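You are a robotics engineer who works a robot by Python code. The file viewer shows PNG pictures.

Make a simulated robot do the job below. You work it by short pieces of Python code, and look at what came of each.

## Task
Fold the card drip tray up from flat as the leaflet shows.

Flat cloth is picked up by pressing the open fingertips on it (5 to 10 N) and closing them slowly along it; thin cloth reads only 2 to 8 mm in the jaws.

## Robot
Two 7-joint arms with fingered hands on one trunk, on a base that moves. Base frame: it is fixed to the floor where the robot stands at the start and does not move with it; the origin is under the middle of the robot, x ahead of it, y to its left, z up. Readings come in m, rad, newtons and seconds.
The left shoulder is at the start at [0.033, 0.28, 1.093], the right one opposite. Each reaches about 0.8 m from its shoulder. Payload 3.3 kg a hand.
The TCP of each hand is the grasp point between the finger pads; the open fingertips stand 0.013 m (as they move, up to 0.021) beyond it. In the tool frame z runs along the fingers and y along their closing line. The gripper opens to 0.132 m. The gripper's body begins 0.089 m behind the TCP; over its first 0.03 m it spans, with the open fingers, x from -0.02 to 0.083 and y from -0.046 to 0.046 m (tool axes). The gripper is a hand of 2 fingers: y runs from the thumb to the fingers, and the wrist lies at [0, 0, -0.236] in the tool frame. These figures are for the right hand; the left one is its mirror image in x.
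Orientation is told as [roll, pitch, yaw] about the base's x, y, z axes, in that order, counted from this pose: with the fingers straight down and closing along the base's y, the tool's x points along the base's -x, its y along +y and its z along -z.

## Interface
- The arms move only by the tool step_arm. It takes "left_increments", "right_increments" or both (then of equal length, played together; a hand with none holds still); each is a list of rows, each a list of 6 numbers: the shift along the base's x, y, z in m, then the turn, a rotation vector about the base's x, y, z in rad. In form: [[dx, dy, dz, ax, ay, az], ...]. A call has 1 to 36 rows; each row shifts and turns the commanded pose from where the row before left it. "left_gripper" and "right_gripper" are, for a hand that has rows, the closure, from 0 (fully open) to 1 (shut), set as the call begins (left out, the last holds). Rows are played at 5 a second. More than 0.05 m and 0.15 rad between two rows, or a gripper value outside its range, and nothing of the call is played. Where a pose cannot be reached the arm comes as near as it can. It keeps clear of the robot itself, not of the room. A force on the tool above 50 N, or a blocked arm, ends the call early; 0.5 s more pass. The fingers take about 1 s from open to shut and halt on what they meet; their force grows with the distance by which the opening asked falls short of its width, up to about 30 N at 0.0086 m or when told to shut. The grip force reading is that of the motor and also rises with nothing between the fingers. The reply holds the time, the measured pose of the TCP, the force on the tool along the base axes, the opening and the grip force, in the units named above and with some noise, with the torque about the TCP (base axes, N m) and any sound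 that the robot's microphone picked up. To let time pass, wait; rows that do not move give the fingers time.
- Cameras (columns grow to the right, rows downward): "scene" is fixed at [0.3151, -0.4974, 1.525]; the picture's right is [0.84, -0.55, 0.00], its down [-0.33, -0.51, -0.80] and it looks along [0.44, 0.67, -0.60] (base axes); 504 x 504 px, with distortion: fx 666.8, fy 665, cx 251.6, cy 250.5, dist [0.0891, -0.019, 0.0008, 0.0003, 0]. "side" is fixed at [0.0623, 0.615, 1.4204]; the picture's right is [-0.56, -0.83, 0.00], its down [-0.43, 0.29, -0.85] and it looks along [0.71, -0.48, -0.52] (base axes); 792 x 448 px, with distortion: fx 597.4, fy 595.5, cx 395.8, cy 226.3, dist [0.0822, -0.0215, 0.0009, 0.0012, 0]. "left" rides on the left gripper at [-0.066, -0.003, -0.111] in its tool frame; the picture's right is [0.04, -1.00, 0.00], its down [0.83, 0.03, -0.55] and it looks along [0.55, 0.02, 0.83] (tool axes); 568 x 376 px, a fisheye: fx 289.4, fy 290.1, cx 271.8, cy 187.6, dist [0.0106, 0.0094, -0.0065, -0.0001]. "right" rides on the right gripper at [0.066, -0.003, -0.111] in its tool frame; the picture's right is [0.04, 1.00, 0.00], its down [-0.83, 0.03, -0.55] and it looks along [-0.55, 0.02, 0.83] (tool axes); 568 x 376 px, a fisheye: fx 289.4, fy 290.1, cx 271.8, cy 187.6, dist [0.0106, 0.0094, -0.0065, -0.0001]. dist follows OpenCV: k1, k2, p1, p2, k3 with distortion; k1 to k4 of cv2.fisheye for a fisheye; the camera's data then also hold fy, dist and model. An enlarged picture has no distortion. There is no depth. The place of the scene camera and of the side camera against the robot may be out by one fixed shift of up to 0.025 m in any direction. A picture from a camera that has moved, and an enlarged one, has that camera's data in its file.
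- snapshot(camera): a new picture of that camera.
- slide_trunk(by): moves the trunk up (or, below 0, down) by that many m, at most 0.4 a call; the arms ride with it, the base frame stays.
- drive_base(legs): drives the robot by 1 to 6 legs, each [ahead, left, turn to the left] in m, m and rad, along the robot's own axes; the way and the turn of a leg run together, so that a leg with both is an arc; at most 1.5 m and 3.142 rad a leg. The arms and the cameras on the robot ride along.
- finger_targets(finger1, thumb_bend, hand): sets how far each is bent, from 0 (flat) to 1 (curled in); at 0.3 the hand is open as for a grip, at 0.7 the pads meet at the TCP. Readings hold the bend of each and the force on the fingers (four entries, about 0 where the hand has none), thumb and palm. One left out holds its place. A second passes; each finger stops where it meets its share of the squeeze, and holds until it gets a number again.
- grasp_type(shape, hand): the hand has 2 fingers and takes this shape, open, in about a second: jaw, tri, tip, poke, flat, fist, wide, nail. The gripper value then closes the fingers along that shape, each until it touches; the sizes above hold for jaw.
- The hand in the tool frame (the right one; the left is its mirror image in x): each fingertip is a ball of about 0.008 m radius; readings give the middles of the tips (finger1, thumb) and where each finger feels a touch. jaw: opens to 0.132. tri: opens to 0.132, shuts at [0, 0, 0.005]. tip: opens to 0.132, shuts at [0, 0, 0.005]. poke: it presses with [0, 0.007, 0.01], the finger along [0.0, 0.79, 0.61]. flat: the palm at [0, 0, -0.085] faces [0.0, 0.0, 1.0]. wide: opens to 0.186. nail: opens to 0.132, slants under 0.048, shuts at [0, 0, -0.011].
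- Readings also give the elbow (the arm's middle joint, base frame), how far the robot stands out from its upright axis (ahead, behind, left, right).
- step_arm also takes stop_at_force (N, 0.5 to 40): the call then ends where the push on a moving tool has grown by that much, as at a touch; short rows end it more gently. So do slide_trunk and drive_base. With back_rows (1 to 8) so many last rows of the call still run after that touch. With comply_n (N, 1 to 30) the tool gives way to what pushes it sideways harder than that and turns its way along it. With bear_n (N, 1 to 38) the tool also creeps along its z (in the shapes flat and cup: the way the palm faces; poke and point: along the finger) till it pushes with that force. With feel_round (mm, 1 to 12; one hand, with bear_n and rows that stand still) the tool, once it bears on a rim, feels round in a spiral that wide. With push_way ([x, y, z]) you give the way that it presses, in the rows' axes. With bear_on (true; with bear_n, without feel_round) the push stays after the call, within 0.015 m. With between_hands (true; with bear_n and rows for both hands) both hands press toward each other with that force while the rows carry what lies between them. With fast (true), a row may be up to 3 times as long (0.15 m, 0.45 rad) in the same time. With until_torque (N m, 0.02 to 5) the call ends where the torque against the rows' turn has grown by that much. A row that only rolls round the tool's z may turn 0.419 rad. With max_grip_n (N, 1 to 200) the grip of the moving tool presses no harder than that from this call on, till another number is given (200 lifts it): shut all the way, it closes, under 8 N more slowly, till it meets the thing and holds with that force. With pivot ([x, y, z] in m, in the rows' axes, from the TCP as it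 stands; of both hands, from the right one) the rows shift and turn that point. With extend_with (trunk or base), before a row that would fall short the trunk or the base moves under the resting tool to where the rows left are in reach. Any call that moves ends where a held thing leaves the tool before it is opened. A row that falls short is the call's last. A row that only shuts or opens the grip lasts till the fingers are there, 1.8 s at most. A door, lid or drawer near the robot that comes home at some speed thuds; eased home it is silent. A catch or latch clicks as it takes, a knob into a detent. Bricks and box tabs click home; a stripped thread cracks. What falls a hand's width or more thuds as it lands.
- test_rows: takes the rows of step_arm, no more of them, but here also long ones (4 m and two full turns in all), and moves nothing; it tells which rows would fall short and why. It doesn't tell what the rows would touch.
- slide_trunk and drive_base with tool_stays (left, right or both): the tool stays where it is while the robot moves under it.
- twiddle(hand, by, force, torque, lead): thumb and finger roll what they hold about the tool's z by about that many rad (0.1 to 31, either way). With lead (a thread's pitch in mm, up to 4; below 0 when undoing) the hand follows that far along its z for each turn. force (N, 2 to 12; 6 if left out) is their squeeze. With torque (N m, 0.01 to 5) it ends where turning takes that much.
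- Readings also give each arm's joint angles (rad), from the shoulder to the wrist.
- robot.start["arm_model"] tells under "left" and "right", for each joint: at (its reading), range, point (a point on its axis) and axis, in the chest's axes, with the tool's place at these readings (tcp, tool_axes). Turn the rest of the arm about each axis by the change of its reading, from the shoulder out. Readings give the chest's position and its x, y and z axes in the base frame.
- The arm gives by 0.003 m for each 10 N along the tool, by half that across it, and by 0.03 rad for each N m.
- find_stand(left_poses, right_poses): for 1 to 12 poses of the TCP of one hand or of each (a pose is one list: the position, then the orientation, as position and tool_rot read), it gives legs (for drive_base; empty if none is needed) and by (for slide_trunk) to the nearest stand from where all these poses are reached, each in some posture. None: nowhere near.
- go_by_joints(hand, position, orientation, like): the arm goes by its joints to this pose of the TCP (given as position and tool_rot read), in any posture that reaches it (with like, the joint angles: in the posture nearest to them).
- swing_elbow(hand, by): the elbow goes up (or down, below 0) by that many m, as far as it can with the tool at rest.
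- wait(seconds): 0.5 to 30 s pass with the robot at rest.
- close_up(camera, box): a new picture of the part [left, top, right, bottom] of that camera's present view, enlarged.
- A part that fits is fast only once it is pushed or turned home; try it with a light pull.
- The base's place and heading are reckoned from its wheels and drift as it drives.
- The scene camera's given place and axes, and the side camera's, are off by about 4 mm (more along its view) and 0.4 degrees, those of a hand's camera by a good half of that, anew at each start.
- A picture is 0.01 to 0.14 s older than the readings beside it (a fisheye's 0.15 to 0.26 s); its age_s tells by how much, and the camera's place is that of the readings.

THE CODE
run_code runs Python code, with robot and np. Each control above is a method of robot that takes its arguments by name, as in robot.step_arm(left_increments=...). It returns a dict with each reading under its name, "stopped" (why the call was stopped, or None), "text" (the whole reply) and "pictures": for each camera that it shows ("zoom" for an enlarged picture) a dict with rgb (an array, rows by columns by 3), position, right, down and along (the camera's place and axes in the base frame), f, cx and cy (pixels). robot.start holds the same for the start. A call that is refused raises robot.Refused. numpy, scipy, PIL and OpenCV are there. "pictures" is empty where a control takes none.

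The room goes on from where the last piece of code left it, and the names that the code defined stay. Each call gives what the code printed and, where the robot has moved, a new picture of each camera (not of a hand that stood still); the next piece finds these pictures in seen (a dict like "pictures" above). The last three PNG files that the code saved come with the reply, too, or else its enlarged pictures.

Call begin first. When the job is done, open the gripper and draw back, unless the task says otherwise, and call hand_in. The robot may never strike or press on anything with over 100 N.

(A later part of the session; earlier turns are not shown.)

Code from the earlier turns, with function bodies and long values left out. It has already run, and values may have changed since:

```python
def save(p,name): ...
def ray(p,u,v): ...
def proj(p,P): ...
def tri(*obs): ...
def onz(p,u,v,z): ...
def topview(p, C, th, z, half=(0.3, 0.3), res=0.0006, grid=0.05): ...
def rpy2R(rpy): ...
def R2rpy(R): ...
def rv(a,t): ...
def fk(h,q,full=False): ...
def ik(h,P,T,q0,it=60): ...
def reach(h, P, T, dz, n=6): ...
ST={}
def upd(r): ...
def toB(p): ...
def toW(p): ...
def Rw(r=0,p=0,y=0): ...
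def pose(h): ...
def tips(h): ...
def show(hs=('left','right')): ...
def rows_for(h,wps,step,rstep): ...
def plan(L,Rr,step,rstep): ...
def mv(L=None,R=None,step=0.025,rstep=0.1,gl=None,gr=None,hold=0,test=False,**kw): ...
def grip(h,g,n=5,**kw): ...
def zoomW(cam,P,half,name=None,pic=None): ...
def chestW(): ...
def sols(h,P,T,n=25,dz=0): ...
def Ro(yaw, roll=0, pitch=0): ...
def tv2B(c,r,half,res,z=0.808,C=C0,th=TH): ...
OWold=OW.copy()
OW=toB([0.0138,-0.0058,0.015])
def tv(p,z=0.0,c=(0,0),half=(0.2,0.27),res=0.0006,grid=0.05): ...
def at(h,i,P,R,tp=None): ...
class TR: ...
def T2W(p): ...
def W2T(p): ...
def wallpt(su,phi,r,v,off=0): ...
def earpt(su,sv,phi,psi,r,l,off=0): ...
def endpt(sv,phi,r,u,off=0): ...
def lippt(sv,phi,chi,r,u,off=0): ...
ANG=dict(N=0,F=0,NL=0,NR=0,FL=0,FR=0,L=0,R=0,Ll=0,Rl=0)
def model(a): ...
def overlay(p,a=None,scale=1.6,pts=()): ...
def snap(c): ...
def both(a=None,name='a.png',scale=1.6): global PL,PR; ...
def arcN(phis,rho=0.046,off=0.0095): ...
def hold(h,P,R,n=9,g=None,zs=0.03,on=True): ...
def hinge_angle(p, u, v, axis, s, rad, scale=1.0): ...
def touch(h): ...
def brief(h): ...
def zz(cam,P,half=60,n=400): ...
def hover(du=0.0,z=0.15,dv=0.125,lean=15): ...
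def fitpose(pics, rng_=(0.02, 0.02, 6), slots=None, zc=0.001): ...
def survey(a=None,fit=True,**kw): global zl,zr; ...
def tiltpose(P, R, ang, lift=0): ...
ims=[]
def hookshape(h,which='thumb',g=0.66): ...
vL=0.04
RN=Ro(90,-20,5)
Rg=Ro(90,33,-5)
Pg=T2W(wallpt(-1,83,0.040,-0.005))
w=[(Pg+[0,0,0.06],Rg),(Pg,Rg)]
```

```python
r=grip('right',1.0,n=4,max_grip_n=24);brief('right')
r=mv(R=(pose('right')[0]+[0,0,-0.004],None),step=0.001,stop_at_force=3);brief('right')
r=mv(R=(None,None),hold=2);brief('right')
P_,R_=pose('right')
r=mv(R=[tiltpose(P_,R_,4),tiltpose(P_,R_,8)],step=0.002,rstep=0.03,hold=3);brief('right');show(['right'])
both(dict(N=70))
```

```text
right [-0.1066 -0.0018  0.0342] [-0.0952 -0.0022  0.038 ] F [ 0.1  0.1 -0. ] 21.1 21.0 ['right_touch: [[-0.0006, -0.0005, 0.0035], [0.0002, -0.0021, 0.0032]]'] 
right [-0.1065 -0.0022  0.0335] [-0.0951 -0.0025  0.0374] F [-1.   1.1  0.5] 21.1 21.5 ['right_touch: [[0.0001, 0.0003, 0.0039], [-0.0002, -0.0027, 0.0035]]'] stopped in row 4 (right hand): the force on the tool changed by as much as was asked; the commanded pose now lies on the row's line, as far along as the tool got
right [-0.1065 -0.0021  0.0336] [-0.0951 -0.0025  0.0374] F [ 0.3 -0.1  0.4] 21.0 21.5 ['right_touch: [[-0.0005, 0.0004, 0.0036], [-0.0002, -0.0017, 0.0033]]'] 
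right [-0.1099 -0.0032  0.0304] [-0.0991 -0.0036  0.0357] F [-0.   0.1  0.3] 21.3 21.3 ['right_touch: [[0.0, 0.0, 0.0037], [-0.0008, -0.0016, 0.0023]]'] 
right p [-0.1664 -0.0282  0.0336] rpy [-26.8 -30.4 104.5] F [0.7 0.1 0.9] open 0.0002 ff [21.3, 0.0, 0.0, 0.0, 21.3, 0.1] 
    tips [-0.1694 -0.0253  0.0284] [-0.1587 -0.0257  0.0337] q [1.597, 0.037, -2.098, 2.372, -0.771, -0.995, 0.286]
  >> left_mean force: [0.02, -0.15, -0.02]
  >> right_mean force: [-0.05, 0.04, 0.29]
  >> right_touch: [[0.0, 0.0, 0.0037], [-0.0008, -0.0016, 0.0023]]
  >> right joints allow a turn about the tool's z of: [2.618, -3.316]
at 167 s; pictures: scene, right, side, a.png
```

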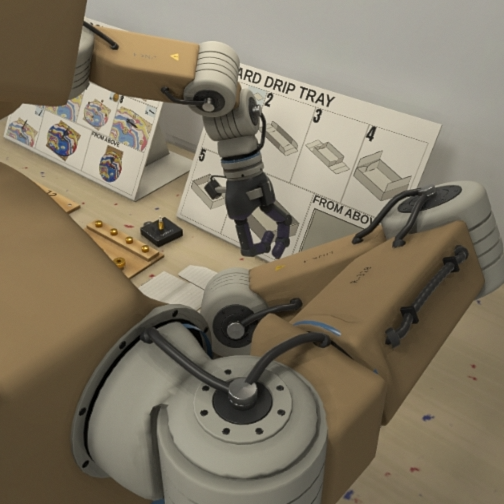

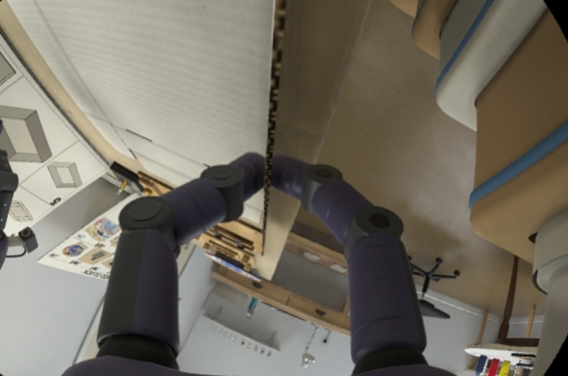

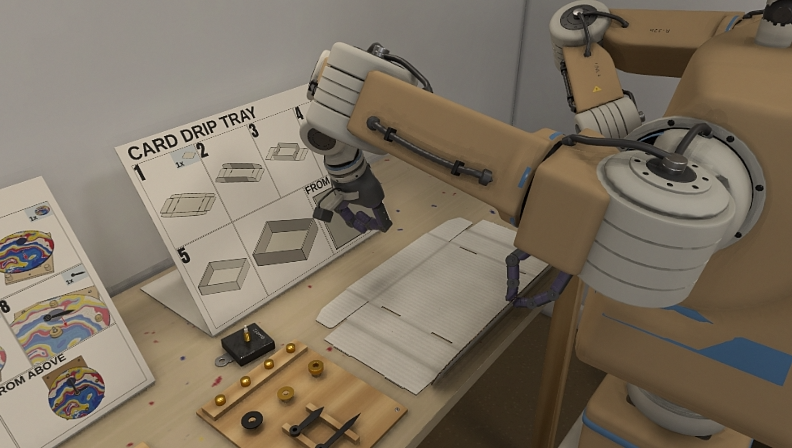

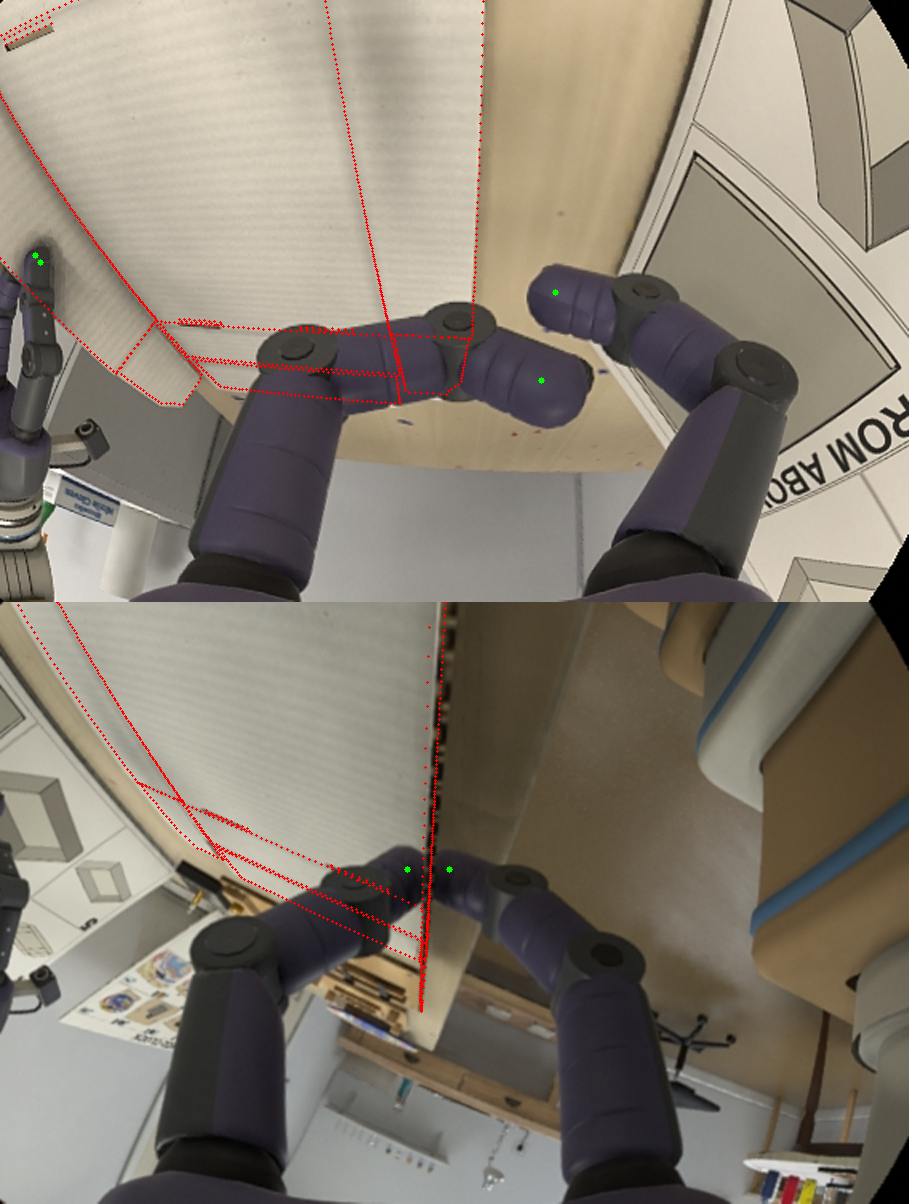

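```python
ims=[]
for i in range(3):
    r=mv(R=(pose('right')[0]+[0,0,0.02],None),step=0.006,hold=4);brief('right')
    ims.append(robot.close_up(camera='side',box=[290,200,560,400])['pictures']['zoom']['rgb'])
save(np.vstack(ims),'a.png')
save(snap('left'),'b.png')
```

```text
right [-0.1122 -0.0017  0.0504] [-0.1014 -0.002   0.0557] F [ 0.1 -0.1  0.1] 21.3 21.2 ['right_touch: [[0.0006, -0.0002, 0.0042], [0.0, -0.0019, 0.0026]]'] 
right [-0.1114 -0.0028  0.0708] [-0.1006 -0.0031  0.0761] F [-0.1 -0.1 -0.2] 21.4 21.2 ['right_touch: [[0.0, 0.0, 0.0037], [-0.0001, -0.0022, 0.0029]]'] 
right [-0.1103 -0.0023  0.0911] [-0.0995 -0.0026  0.0964] F [ 0.3 -0.2 -0.5] 21.4 21.2 ['right_touch: [[0.0, 0.0002, 0.0033], [0.0003, -0.0021, 0.0031]]']
at 173 s; pictures: scene, right, side, a.png, b.png
```

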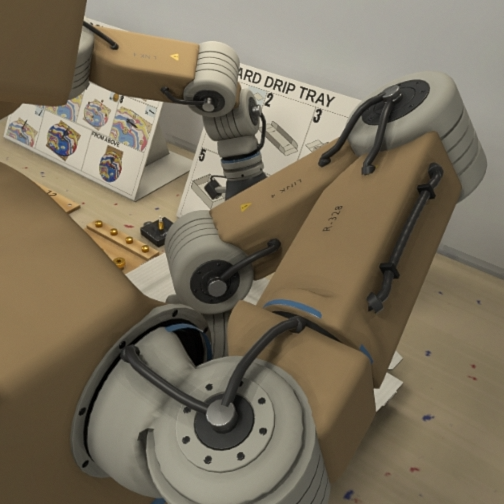

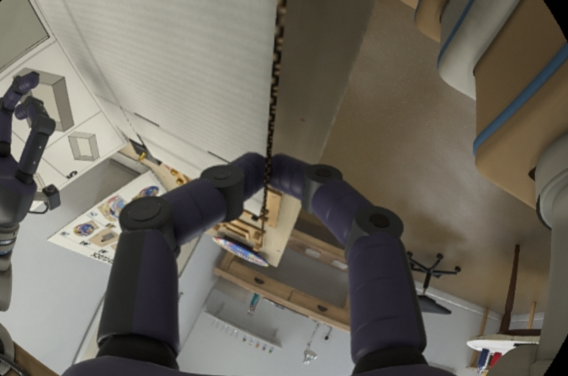

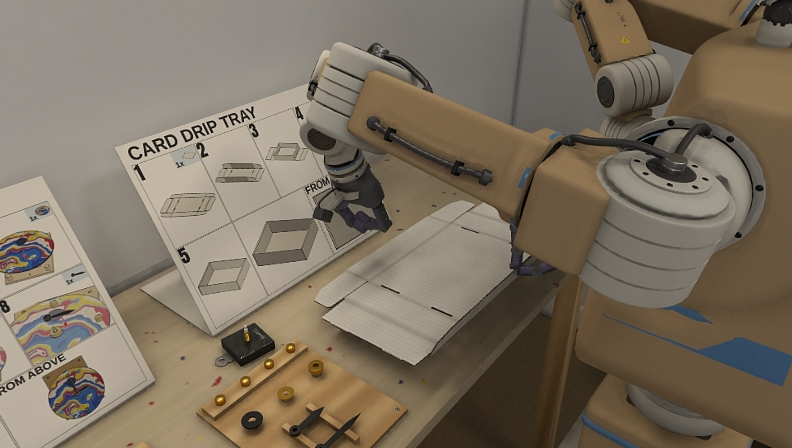

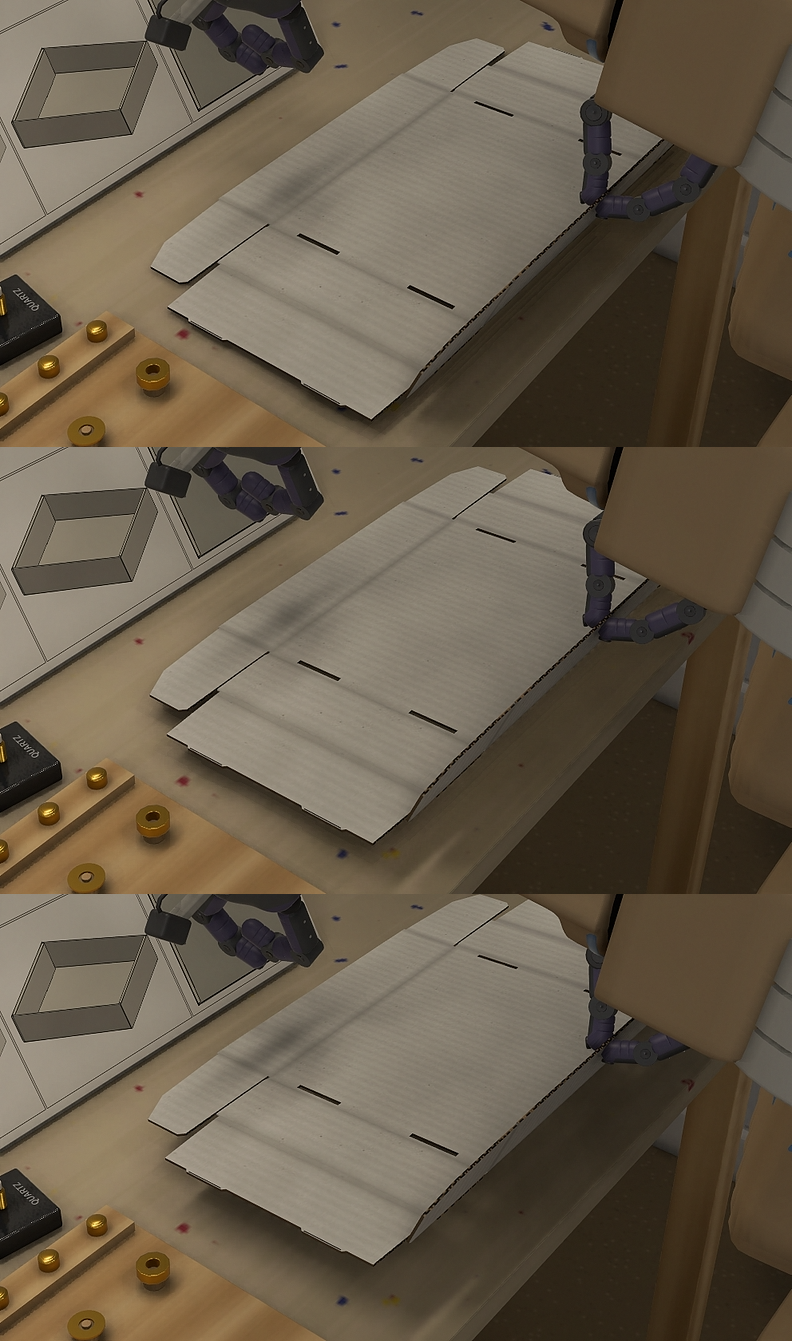

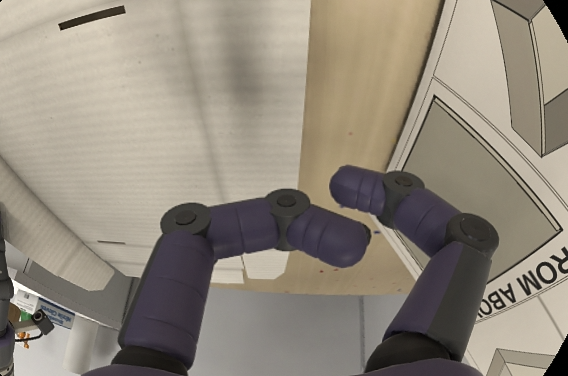

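```python
OFF=OW-OWold   # fixed cameras' shift against the robot frame
def fixcam(p):
    q=dict(p);q['position']=np.array(p['position'])+OFF;return q
r=mv(R=(pose('right')[0]+[0,0,-0.017],None),step=0.006,hold=2)
r=mv(L=[at('left',1,T2W([0.160,vL,0.05]),RN),at('left',1,T2W([0.160,vL,0.018]),RN)],step=0.006,hold=2);brief('left')
z=fixcam(robot.close_up(camera='side',box=[290,200,480,350])['pictures']['zoom'])
save(np.vstack([z['rgb'],overlay(z,None,1.0,tips('left'))]),'a.png')
save(overlay(snap('left')),'b.png')
```

```text
left [0.1528 0.0503 0.0494] [0.1603 0.039  0.0178] F [ 0.1  0.4 -0.3] 0.0 0.0 []
at 177 s; pictures: scene, right, left, side, a.png, b.png
```

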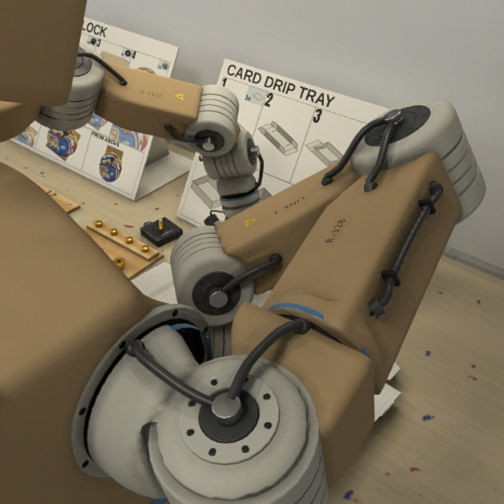

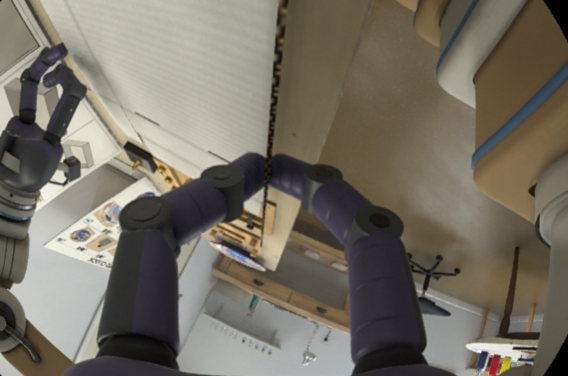

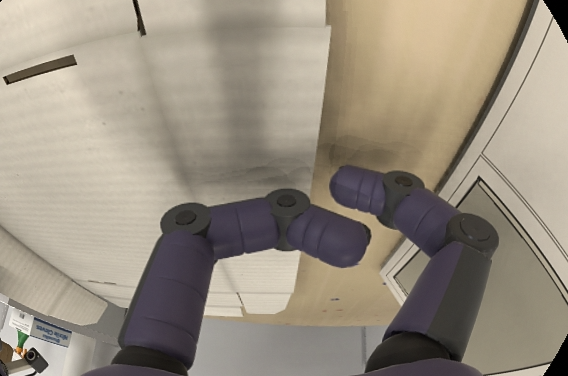

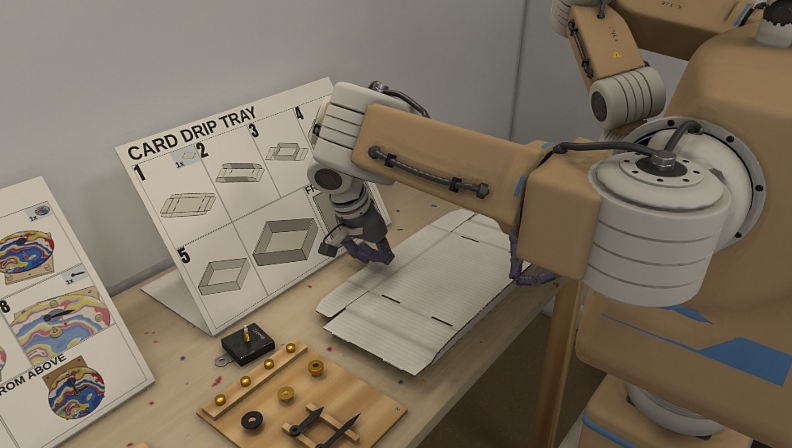

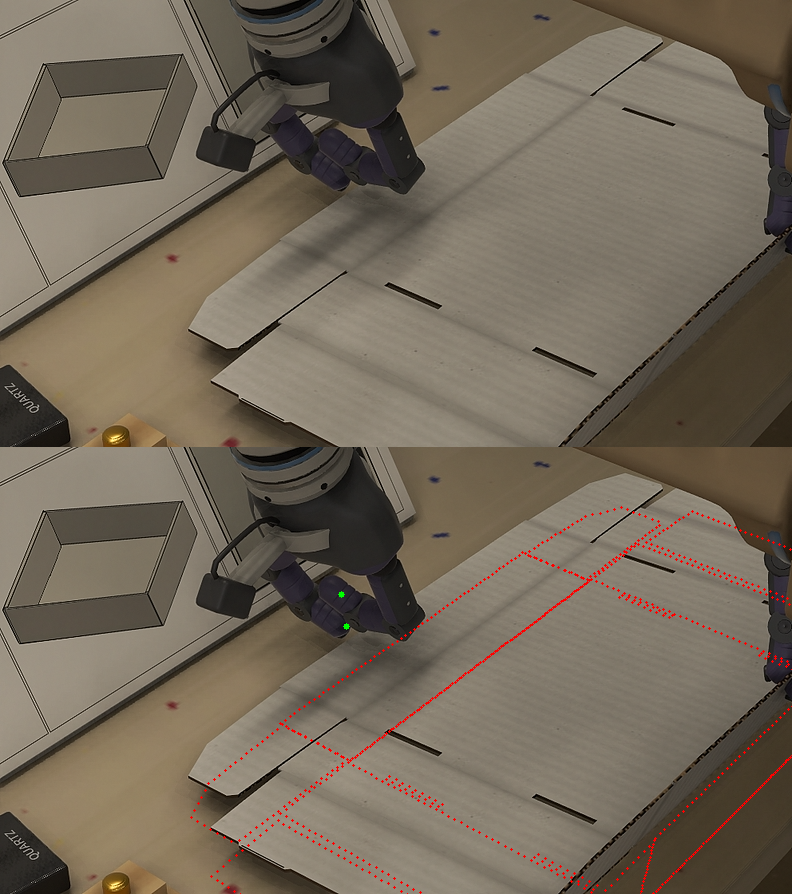

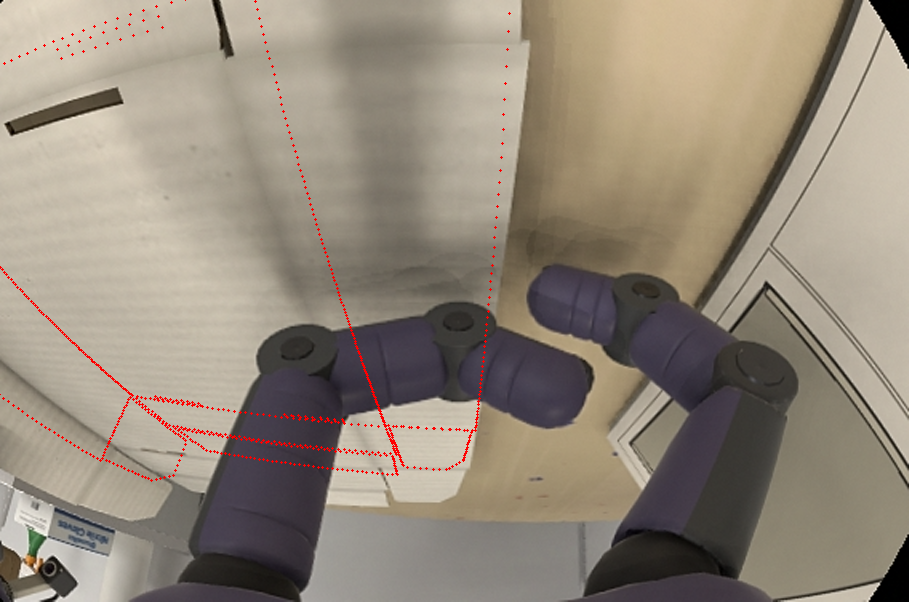

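```python
PL=snap('left')
for a,b in(((346,272),(231/1.6,55/1.6)),((278,242),(529/1.6,41/1.6)),((386,285),(121/1.6,96/1.6))):
    x,e=tri((z,*a),(PL,*b));print(W2T(toW(x)),np.round(e,4))
```

```text
[0.097  0.1099 0.0239] [0.0006 0.0006]
[0.1467 0.109  0.0202] [0.0015 0.0015]
[0.0716 0.1068 0.0257] [0.0006 0.0006]
at 177 s; pictures: none, as the robot has not moved
```

```python
r=mv(L=at('left',1,T2W([0.160,vL,0.0105]),RN),step=0.003,stop_at_force=2);brief('left')
r=mv(L=at('left',1,T2W([0.137,vL,0.0105]),RN),step=0.003,hold=2);brief('left')
save(snap('left'),'a.png')
r=mv(R=tiltpose(Pg,Rg,10,0.012),step=0.005,rstep=0.04,hold=1);brief('right');brief('left')
r=mv(R=(Pg+[0,0,0.001],Rg),step=0.004,rstep=0.04,hold=2);brief('right');brief('left')
both()
```

```text
left [0.1536 0.052  0.0425] [0.1611 0.0406 0.0109] F [ 0.8  0.7 -0.1] 0.1 0.0 [] 
left [0.1287 0.052  0.0441] [0.137  0.0406 0.012 ] F [ 1.4 -0.1  0.1] 0.9 1.3 ['left_touch: [[-0.0028, -0.0041, -0.0219], [0.0024, -0.0336, -0.0207]]'] 
right [-0.1106 -0.0015  0.0577] [-0.0994 -0.0018  0.0622] F [-0.7 -0.3  0.2] 21.7 21.4 ['right_touch: [[-0.0001, -0.0007, 0.004], [-0.0002, -0.0018, 0.0027]]'] stopped in row 5 (left hand): the held thing left the tool; the commanded pose is now the measured one
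left [0.1283 0.0519 0.0431] [0.1357 0.0404 0.0112] F [ 0.5 -0.9  0.5] 0.4 0.5 ['left_touch: [[-0.0029, -0.0063, -0.0231], [0.0013, -0.0374, -0.0232]]'] stopped in row 5 (left hand): the held thing left the tool; the commanded pose is now the measured one
right [-0.1091 -0.0028  0.0561] [-0.0978 -0.0032  0.0603] F [-0.2 -0.  -0.3] 21.5 21.4 ['right_touch: [[0.0004, -0.0003, 0.0045], [-0.0002, -0.002, 0.0026]]'] stopped in row 2 (left hand): the held thing left the tool; the commanded pose is now the measured one
left [0.1281 0.0519 0.0431] [0.1356 0.0404 0.0113] F [0.1 0.4 0.1] 0.3 0.4 ['left_touch: [-, [0.0022, -0.0369, -0.0228]]'] stopped in row 2 (left hand): the held thing left the tool; the commanded pose is now the measured one
at 182 s; pictures: scene, right, left, side, a.png
```

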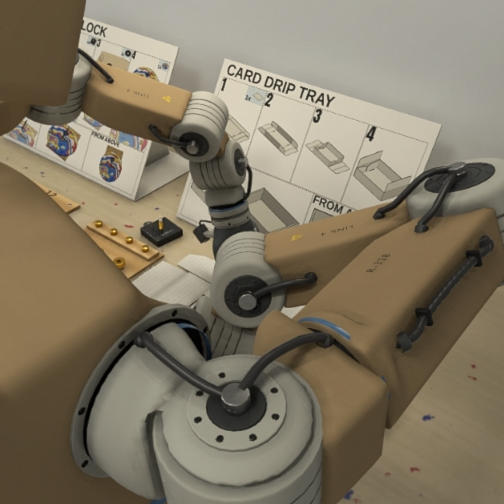

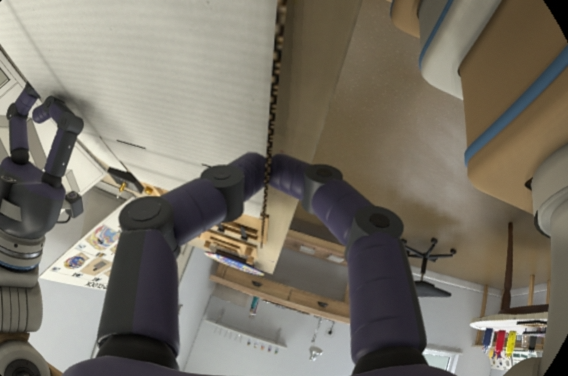

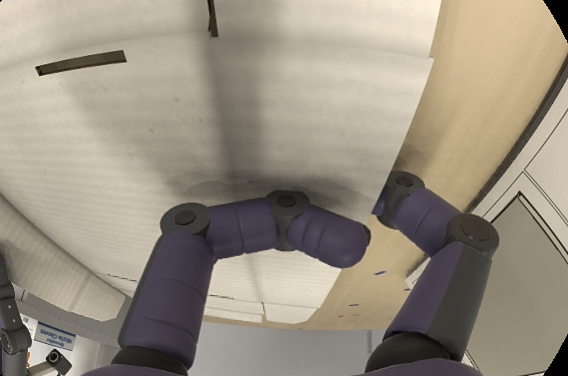

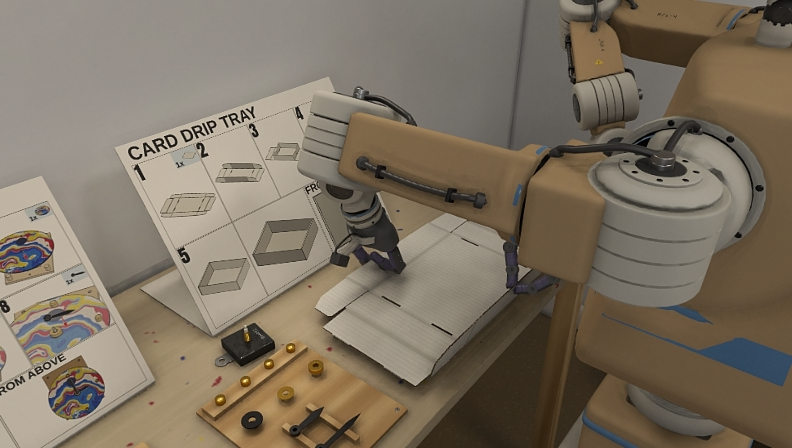

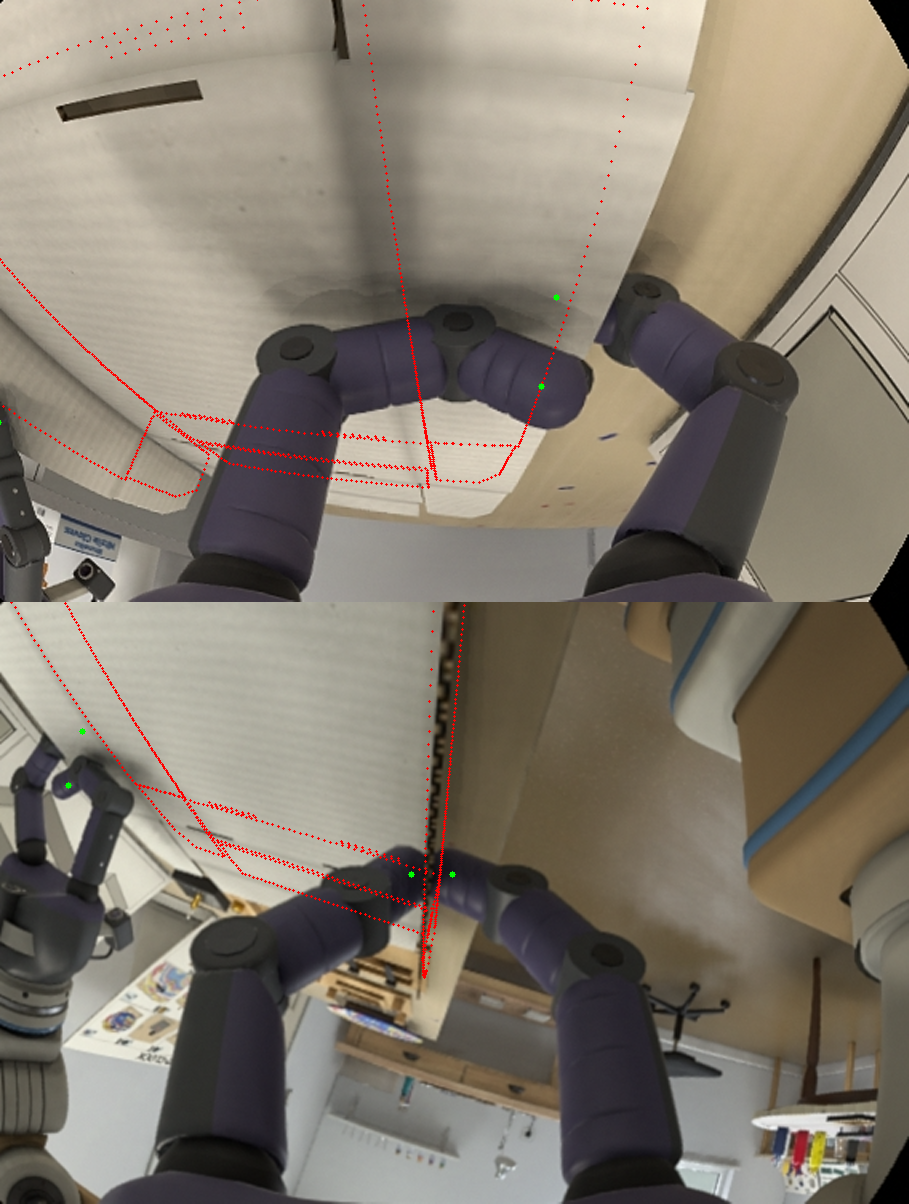

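```python
def mvr(*a,**k):
    for i in range(4):
        r=mv(*a,**k)
        if not(r['stopped'] and 'left the tool' in r['stopped']):break
    return r
r=mvr(R=(Pg+[-0.002,0,0.001],Rg),step=0.004,rstep=0.04,hold=2);brief('right');brief('left')
r=grip('right',0.62,n=8);brief('right');brief('left')
r=mvr(R=(pose('right')[0]+[0,-0.01,0.05],None),step=0.012,hold=1);brief('right');brief('left')
r=mvr(R=(T2W([0.0,0.0,0.085]),Ro(90,25)),hold=2);brief('right');brief('left')
both()
```

```text
right [-0.1036 -0.0024  0.0423] [-0.0924 -0.0033  0.044 ] F [-2.6 -2.4 12.8] 25.4 25.5 ['right_touch: [[-0.0002, 0.0014, 0.0044], [0.0005, -0.0013, 0.0035]]'] 
left [0.1278 0.0514 0.0439] [0.1358 0.0396 0.012 ] F [-0.4 -0.1 -0.5] 0.0 0.3 [] 
right [-0.1299 -0.0028  0.0394] [-0.0643 -0.0021  0.0448] F [-0.1  0.   0.2] 0.1 0.0 [] 
left [0.1281 0.0517 0.044 ] [0.1361 0.0399 0.0121] F [ 0.1 -0.1 -0.2] 0.0 0.0 [] 
right [-0.1302 -0.012   0.0828] [-0.0647 -0.0112  0.0882] F [-1.  -0.2 -0.3] 0.0 0.0 [] 
left [0.1279 0.0515 0.044 ] [0.1359 0.0398 0.0121] F [-0.3 -0.4  0.4] 0.0 0.2 [] 
right [-0.034   0.0023  0.0815] [0.0318 0.0027 0.081 ] F [ 0.2 -0.1 -0.2] 0.0 0.0 [] 
left [0.1279 0.0515 0.0441] [0.1359 0.0398 0.0122] F [-0.2 -0.3 -0.5] 0.0 0.3 []
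at 191 s; pictures: scene, right, side, a.png
```

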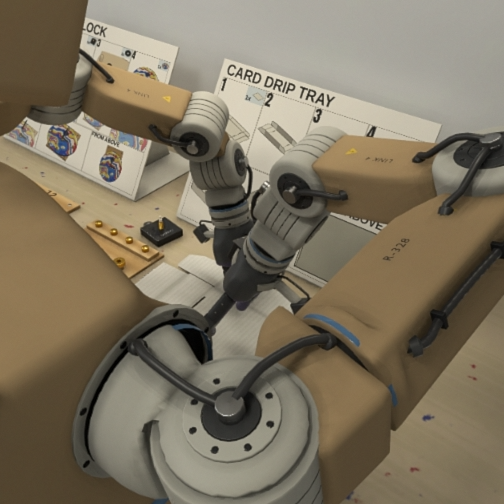

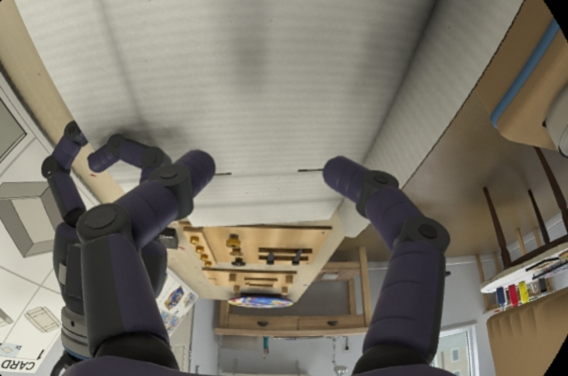

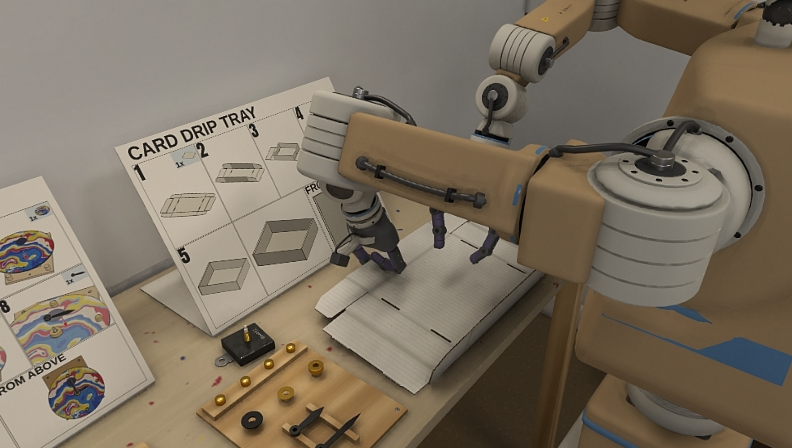

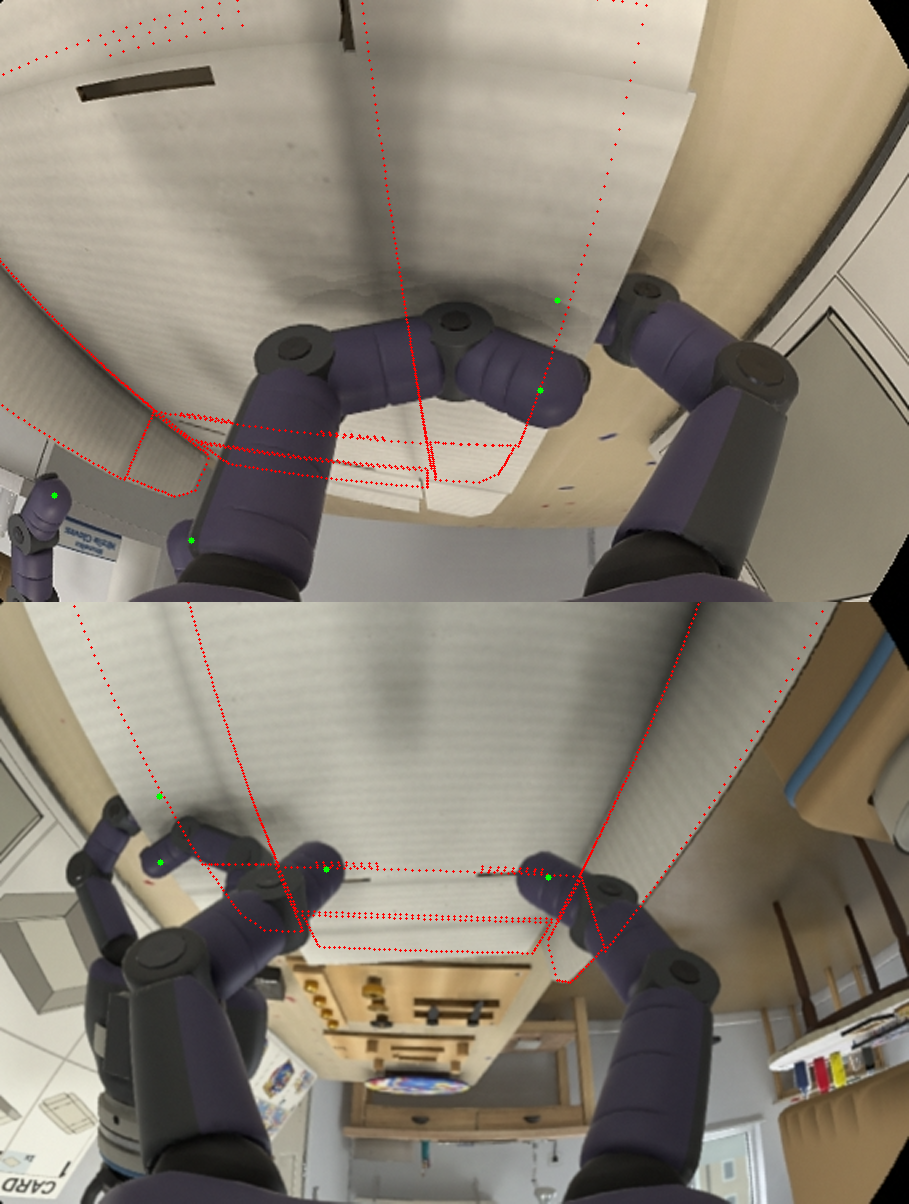

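```python
r=mvr(R=(T2W([0.0,0.0,0.035]),None),step=0.012)
r=mvr(R=(T2W([0.0,0.0,0.0155]),None),step=0.003,hold=1);brief('right');brief('left')
r=mv(R=(None,None),hold=5,bear_n=13,bear_on=True);brief('right');brief('left')
def arcF(phis,rho=0.043,off=0.0095):
    return [at('left',1,T2W(wallpt(1,f,rho,vL,off)),RN) for f in phis]
print(mv(L=arcF([35,60,90,110,128]),test=True))
r=mvr(L=arcF([30,40,50,60]),step=0.004,hold=3);brief('left');brief('right')
both(dict(F=60))
```

```text
right [-0.0321  0.0032  0.0115] [0.0348 0.003  0.011 ] F [ 0.2 -1.3  5.2] 1.2 5.3 ['right_touch: [[0.0045, 0.0324, 0.0144], [0.005, -0.0372, 0.0141]]'] 
left [0.1268 0.0527 0.0418] [0.1343 0.0413 0.0099] F [-0.9  0.3 -3.6] 0.0 3.0 ['left_touch: [-, [0.0022, -0.0345, -0.0202]]'] 
right [-0.0333  0.0025  0.0119] [0.0336 0.0021 0.0111] F [ 0.2 -3.1 10.6] 6.9 5.4 ['right_touch: [[0.0052, 0.0335, 0.0141], [0.005, -0.0382, 0.0139]]'] 
left [0.127  0.0524 0.0421] [0.1344 0.0409 0.0102] F [-0.4  0.8 -3.6] 0.0 3.2 ['left_touch: [-, [0.002, -0.0329, -0.0192]]'] 
every row is in reach
left fingertips at the last pose, as now bent (base frame): [[0.722, 0.158, 0.894], [0.733, 0.15, 0.863]]
left [0.114  0.05   0.0655] [0.1232 0.0382 0.0326] F [ 1.3  0.4 -3.2] 0.0 3.0 ['left_touch: [-, [0.0011, -0.028, -0.0133]]'] 
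right [-0.0329  0.0026  0.0124] [0.0319 0.0019 0.0128] F [ 1.2 -3.2 12.6] 6.1 7.3 ['right_touch: [[0.004, 0.0343, 0.0154], [0.005, -0.0375, 0.0138]]']
at 198 s; pictures: scene, right, left, side, a.png
```

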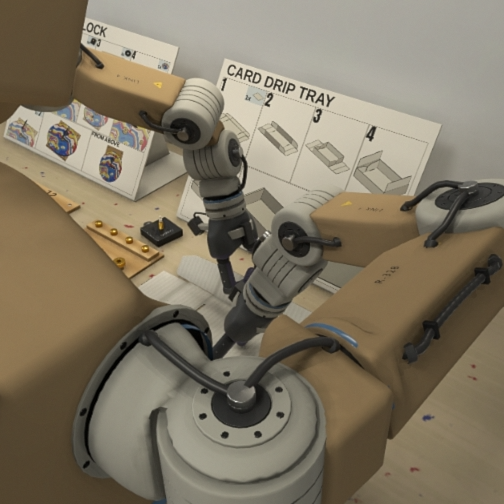

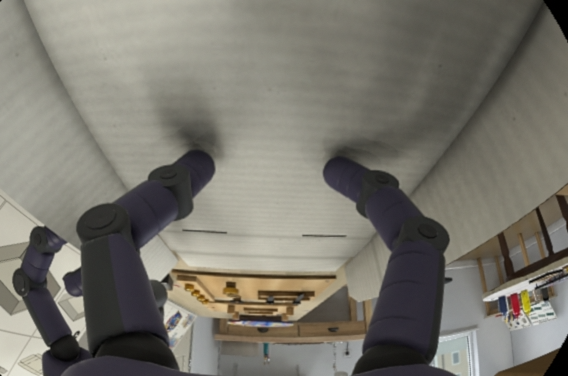

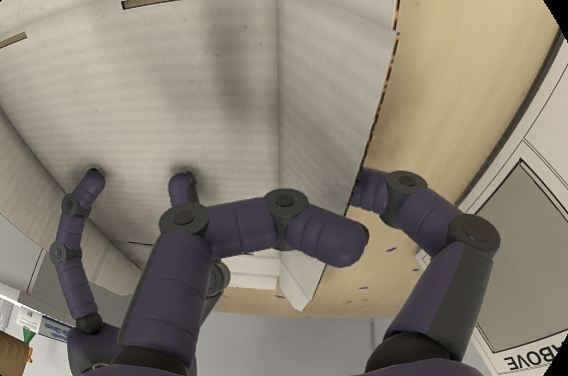

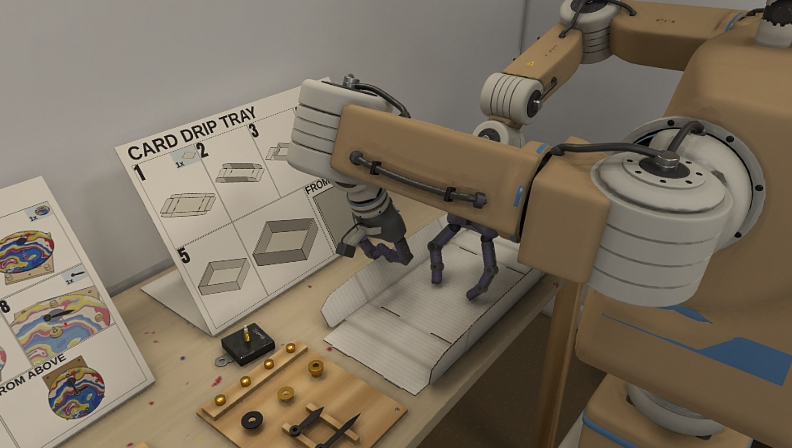

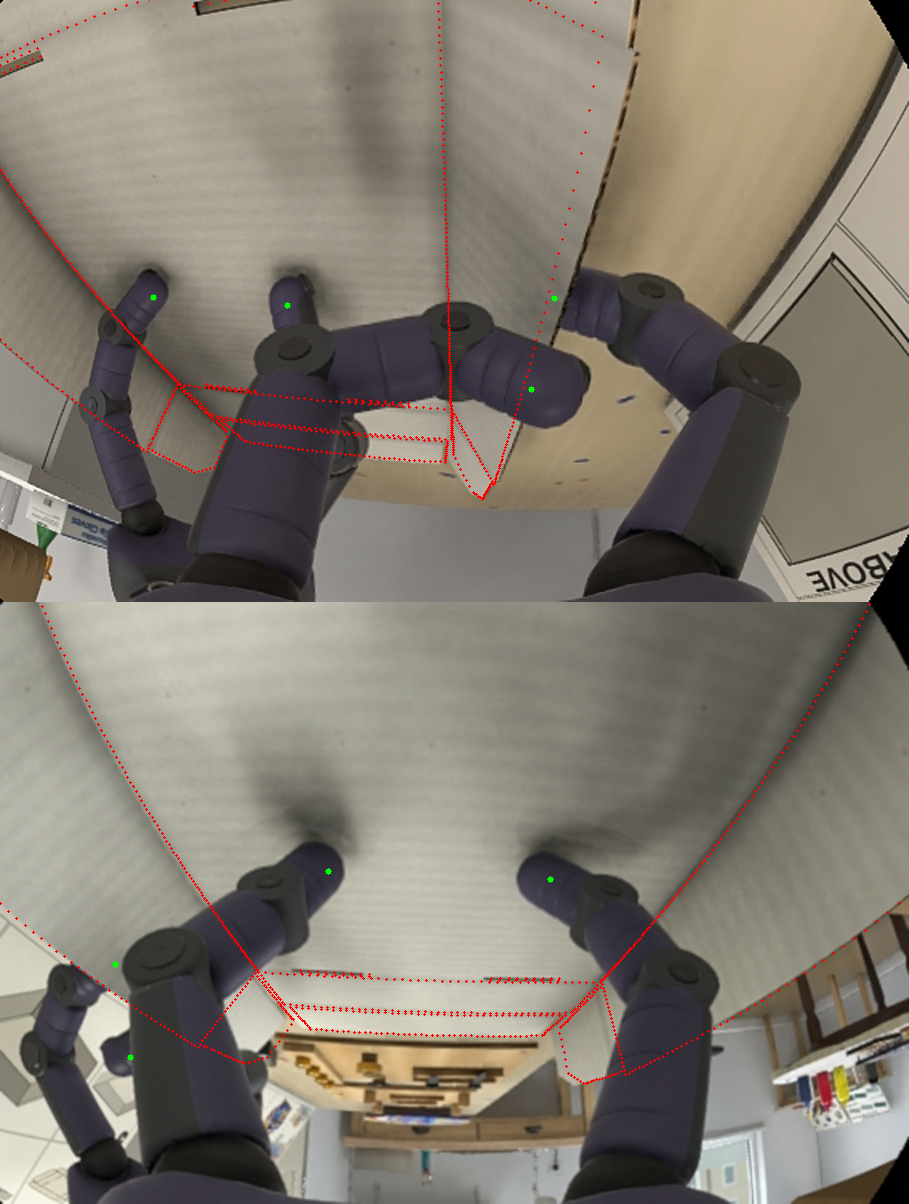

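```python
r=mvr(L=arcF([70,80,90,100,110]),step=0.005,hold=2);brief('left');brief('right')
r=mvr(L=arcF([118,127]),step=0.004,hold=3);brief('left');brief('right')
P1=snap('left')
r=mvr(L=arcF([110,95,80,70])+[at('left',1,T2W([0.128,vL,0.045]),RN),at('left',1,T2W([0.128,vL,0.09]),RN)],step=0.008,hold=2)
P2=snap('left')
save(np.vstack([overlay(P1,dict(F=127)),overlay(P2,dict(F=90))]),'a.png')
```

```text
left [0.0789 0.0538 0.0777] [0.0891 0.0418 0.0457] F [ 3.   0.8 -0.7] 0.0 2.5 ['left_touch: [-, [-0.0006, -0.0273, -0.0089]]'] 
right [-0.032   0.0042  0.0112] [0.0328 0.0035 0.0114] F [-0.9 -2.6 13.6] 8.9 6.2 ['right_touch: [[0.0052, 0.0324, 0.0139], [0.0047, -0.0368, 0.0132]]'] 
left [0.0624 0.0519 0.0726] [0.0735 0.0401 0.041 ] F [3.7 0.9 0.8] 0.1 3.6 ['left_touch: [-, [-0.0054, -0.0311, 0.0]]'] 
right [-0.0323  0.0042  0.0113] [0.0325 0.0035 0.0115] F [-1.3 -2.5 12.4] 7.2 5.0 ['right_touch: [[0.0055, 0.0329, 0.0142], [0.0047, -0.0377, 0.0136]]']
at 207 s; pictures: scene, left, side, a.png
```

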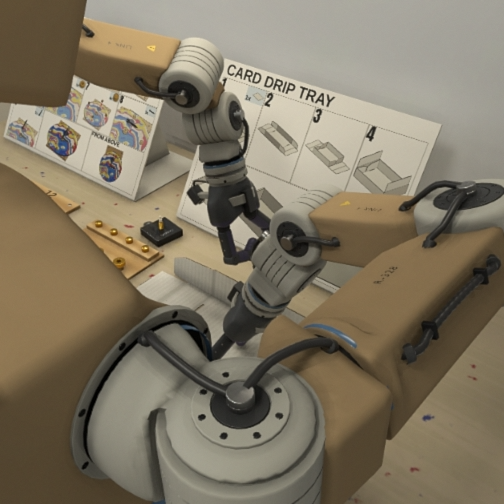

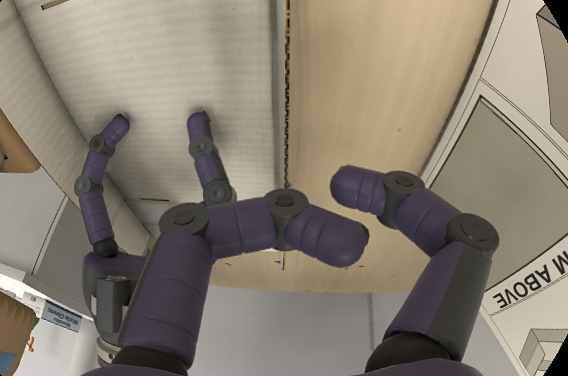

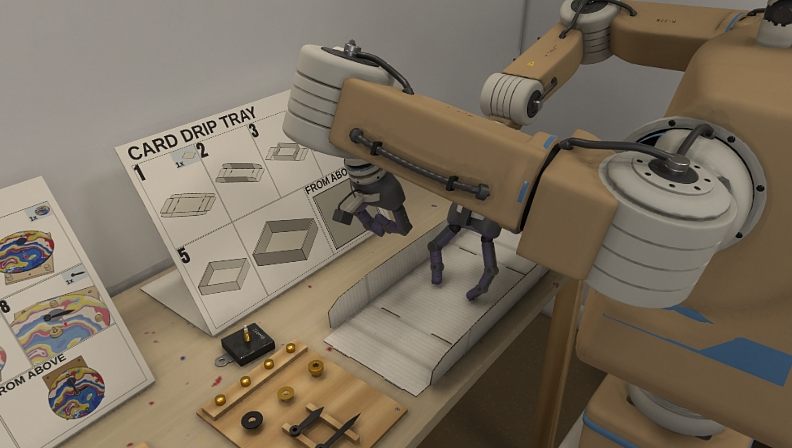

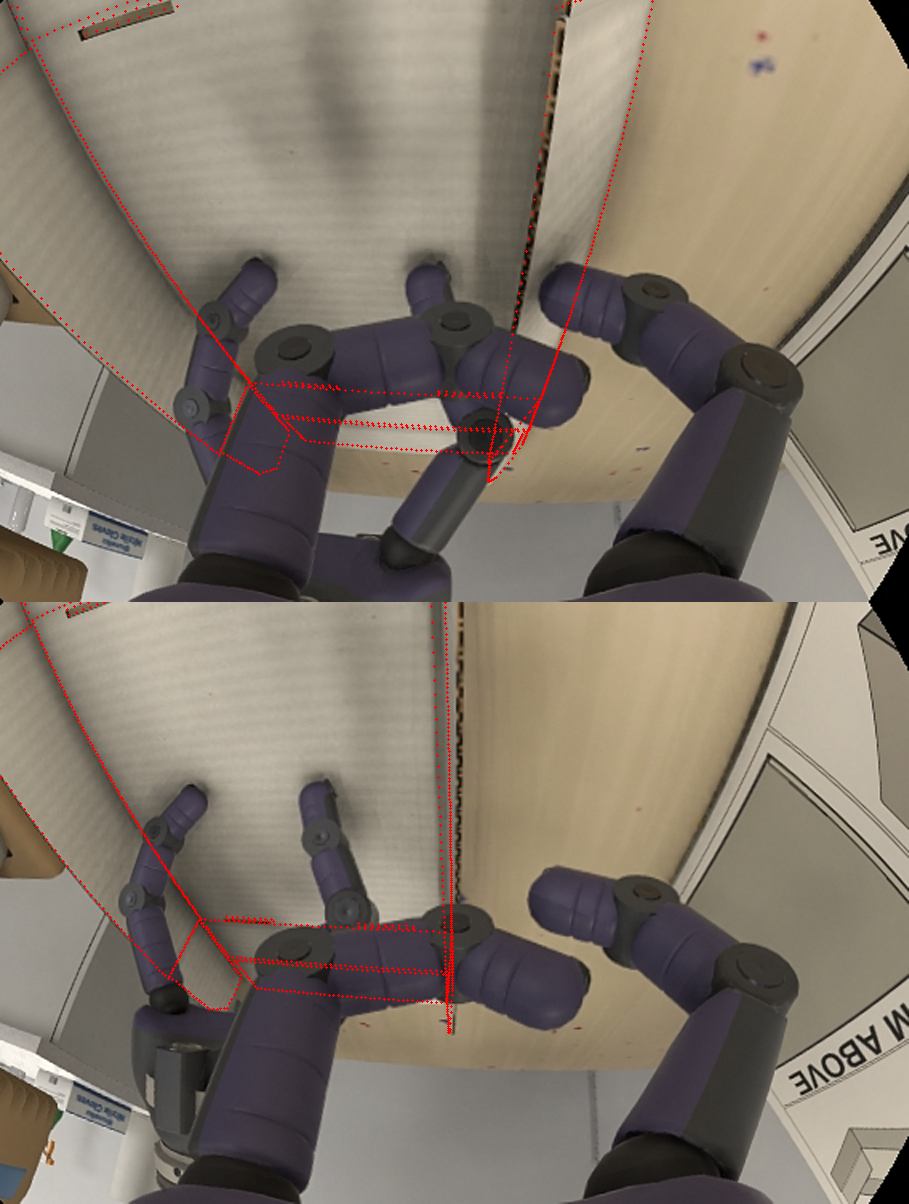

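```python
ANG['F']=87
hold('right',T2W([0.015,-0.01,0]),Ro(90,25),n=11)
r=mv(L=(T2W([0.0,0.06,0.11]),Ro(90,-20,0)))
hookshape('left','finger')
RL=Ro(90,-20,-5);vL=0.035
w=[at('left',0,T2W([-0.125,vL,0.10]),RL),at('left',0,T2W([-0.125,vL,0.042]),RL)]
print(mv(L=w+arcN([80,100,130],rho=0.043),test=True))
r=mv(L=w,step=0.02)
r=mvr(L=arcN([80,90,100,110,120,126,130],rho=0.043),step=0.005,hold=4);brief('left');brief('right')
P1=snap('left')
r=mvr(L=arcN([110,95,80,70],rho=0.043)+[at('left',0,T2W([-0.128,vL,0.045]),RL),at('left',0,T2W([-0.128,vL,0.09]),RL)],step=0.008,hold=2)
P2=snap('left')
save(np.vstack([overlay(P1,dict(N=130)),overlay(P2,dict(N=90))]),'a.png')
```

```text
[[-0.0001, 0.0298, -0.0119], [0.0003, 0.0283, -0.0373]] [0.6, 1.0]
every row is in reach
left fingertips at the last pose, as now bent (base frame): [[0.594, 0.102, 0.859], [0.59, 0.11, 0.883]]
left [-0.0759  0.035   0.037 ] [-0.0717  0.0446  0.0636] F [-3.1 -0.   1.7] 3.5 0.1 ['left_touch: [[-0.0047, 0.0308, -0.0011], -]'] 
right [-0.0116 -0.0055  0.0118] [ 0.0453 -0.0056  0.0122] F [ 0.1 -1.9 10.6] 3.7 7.4 ['right_touch: [[0.0046, 0.0262, 0.0129], [0.0051, -0.0321, 0.0127]]']
at 232 s; pictures: scene, right, left, side, a.png
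```

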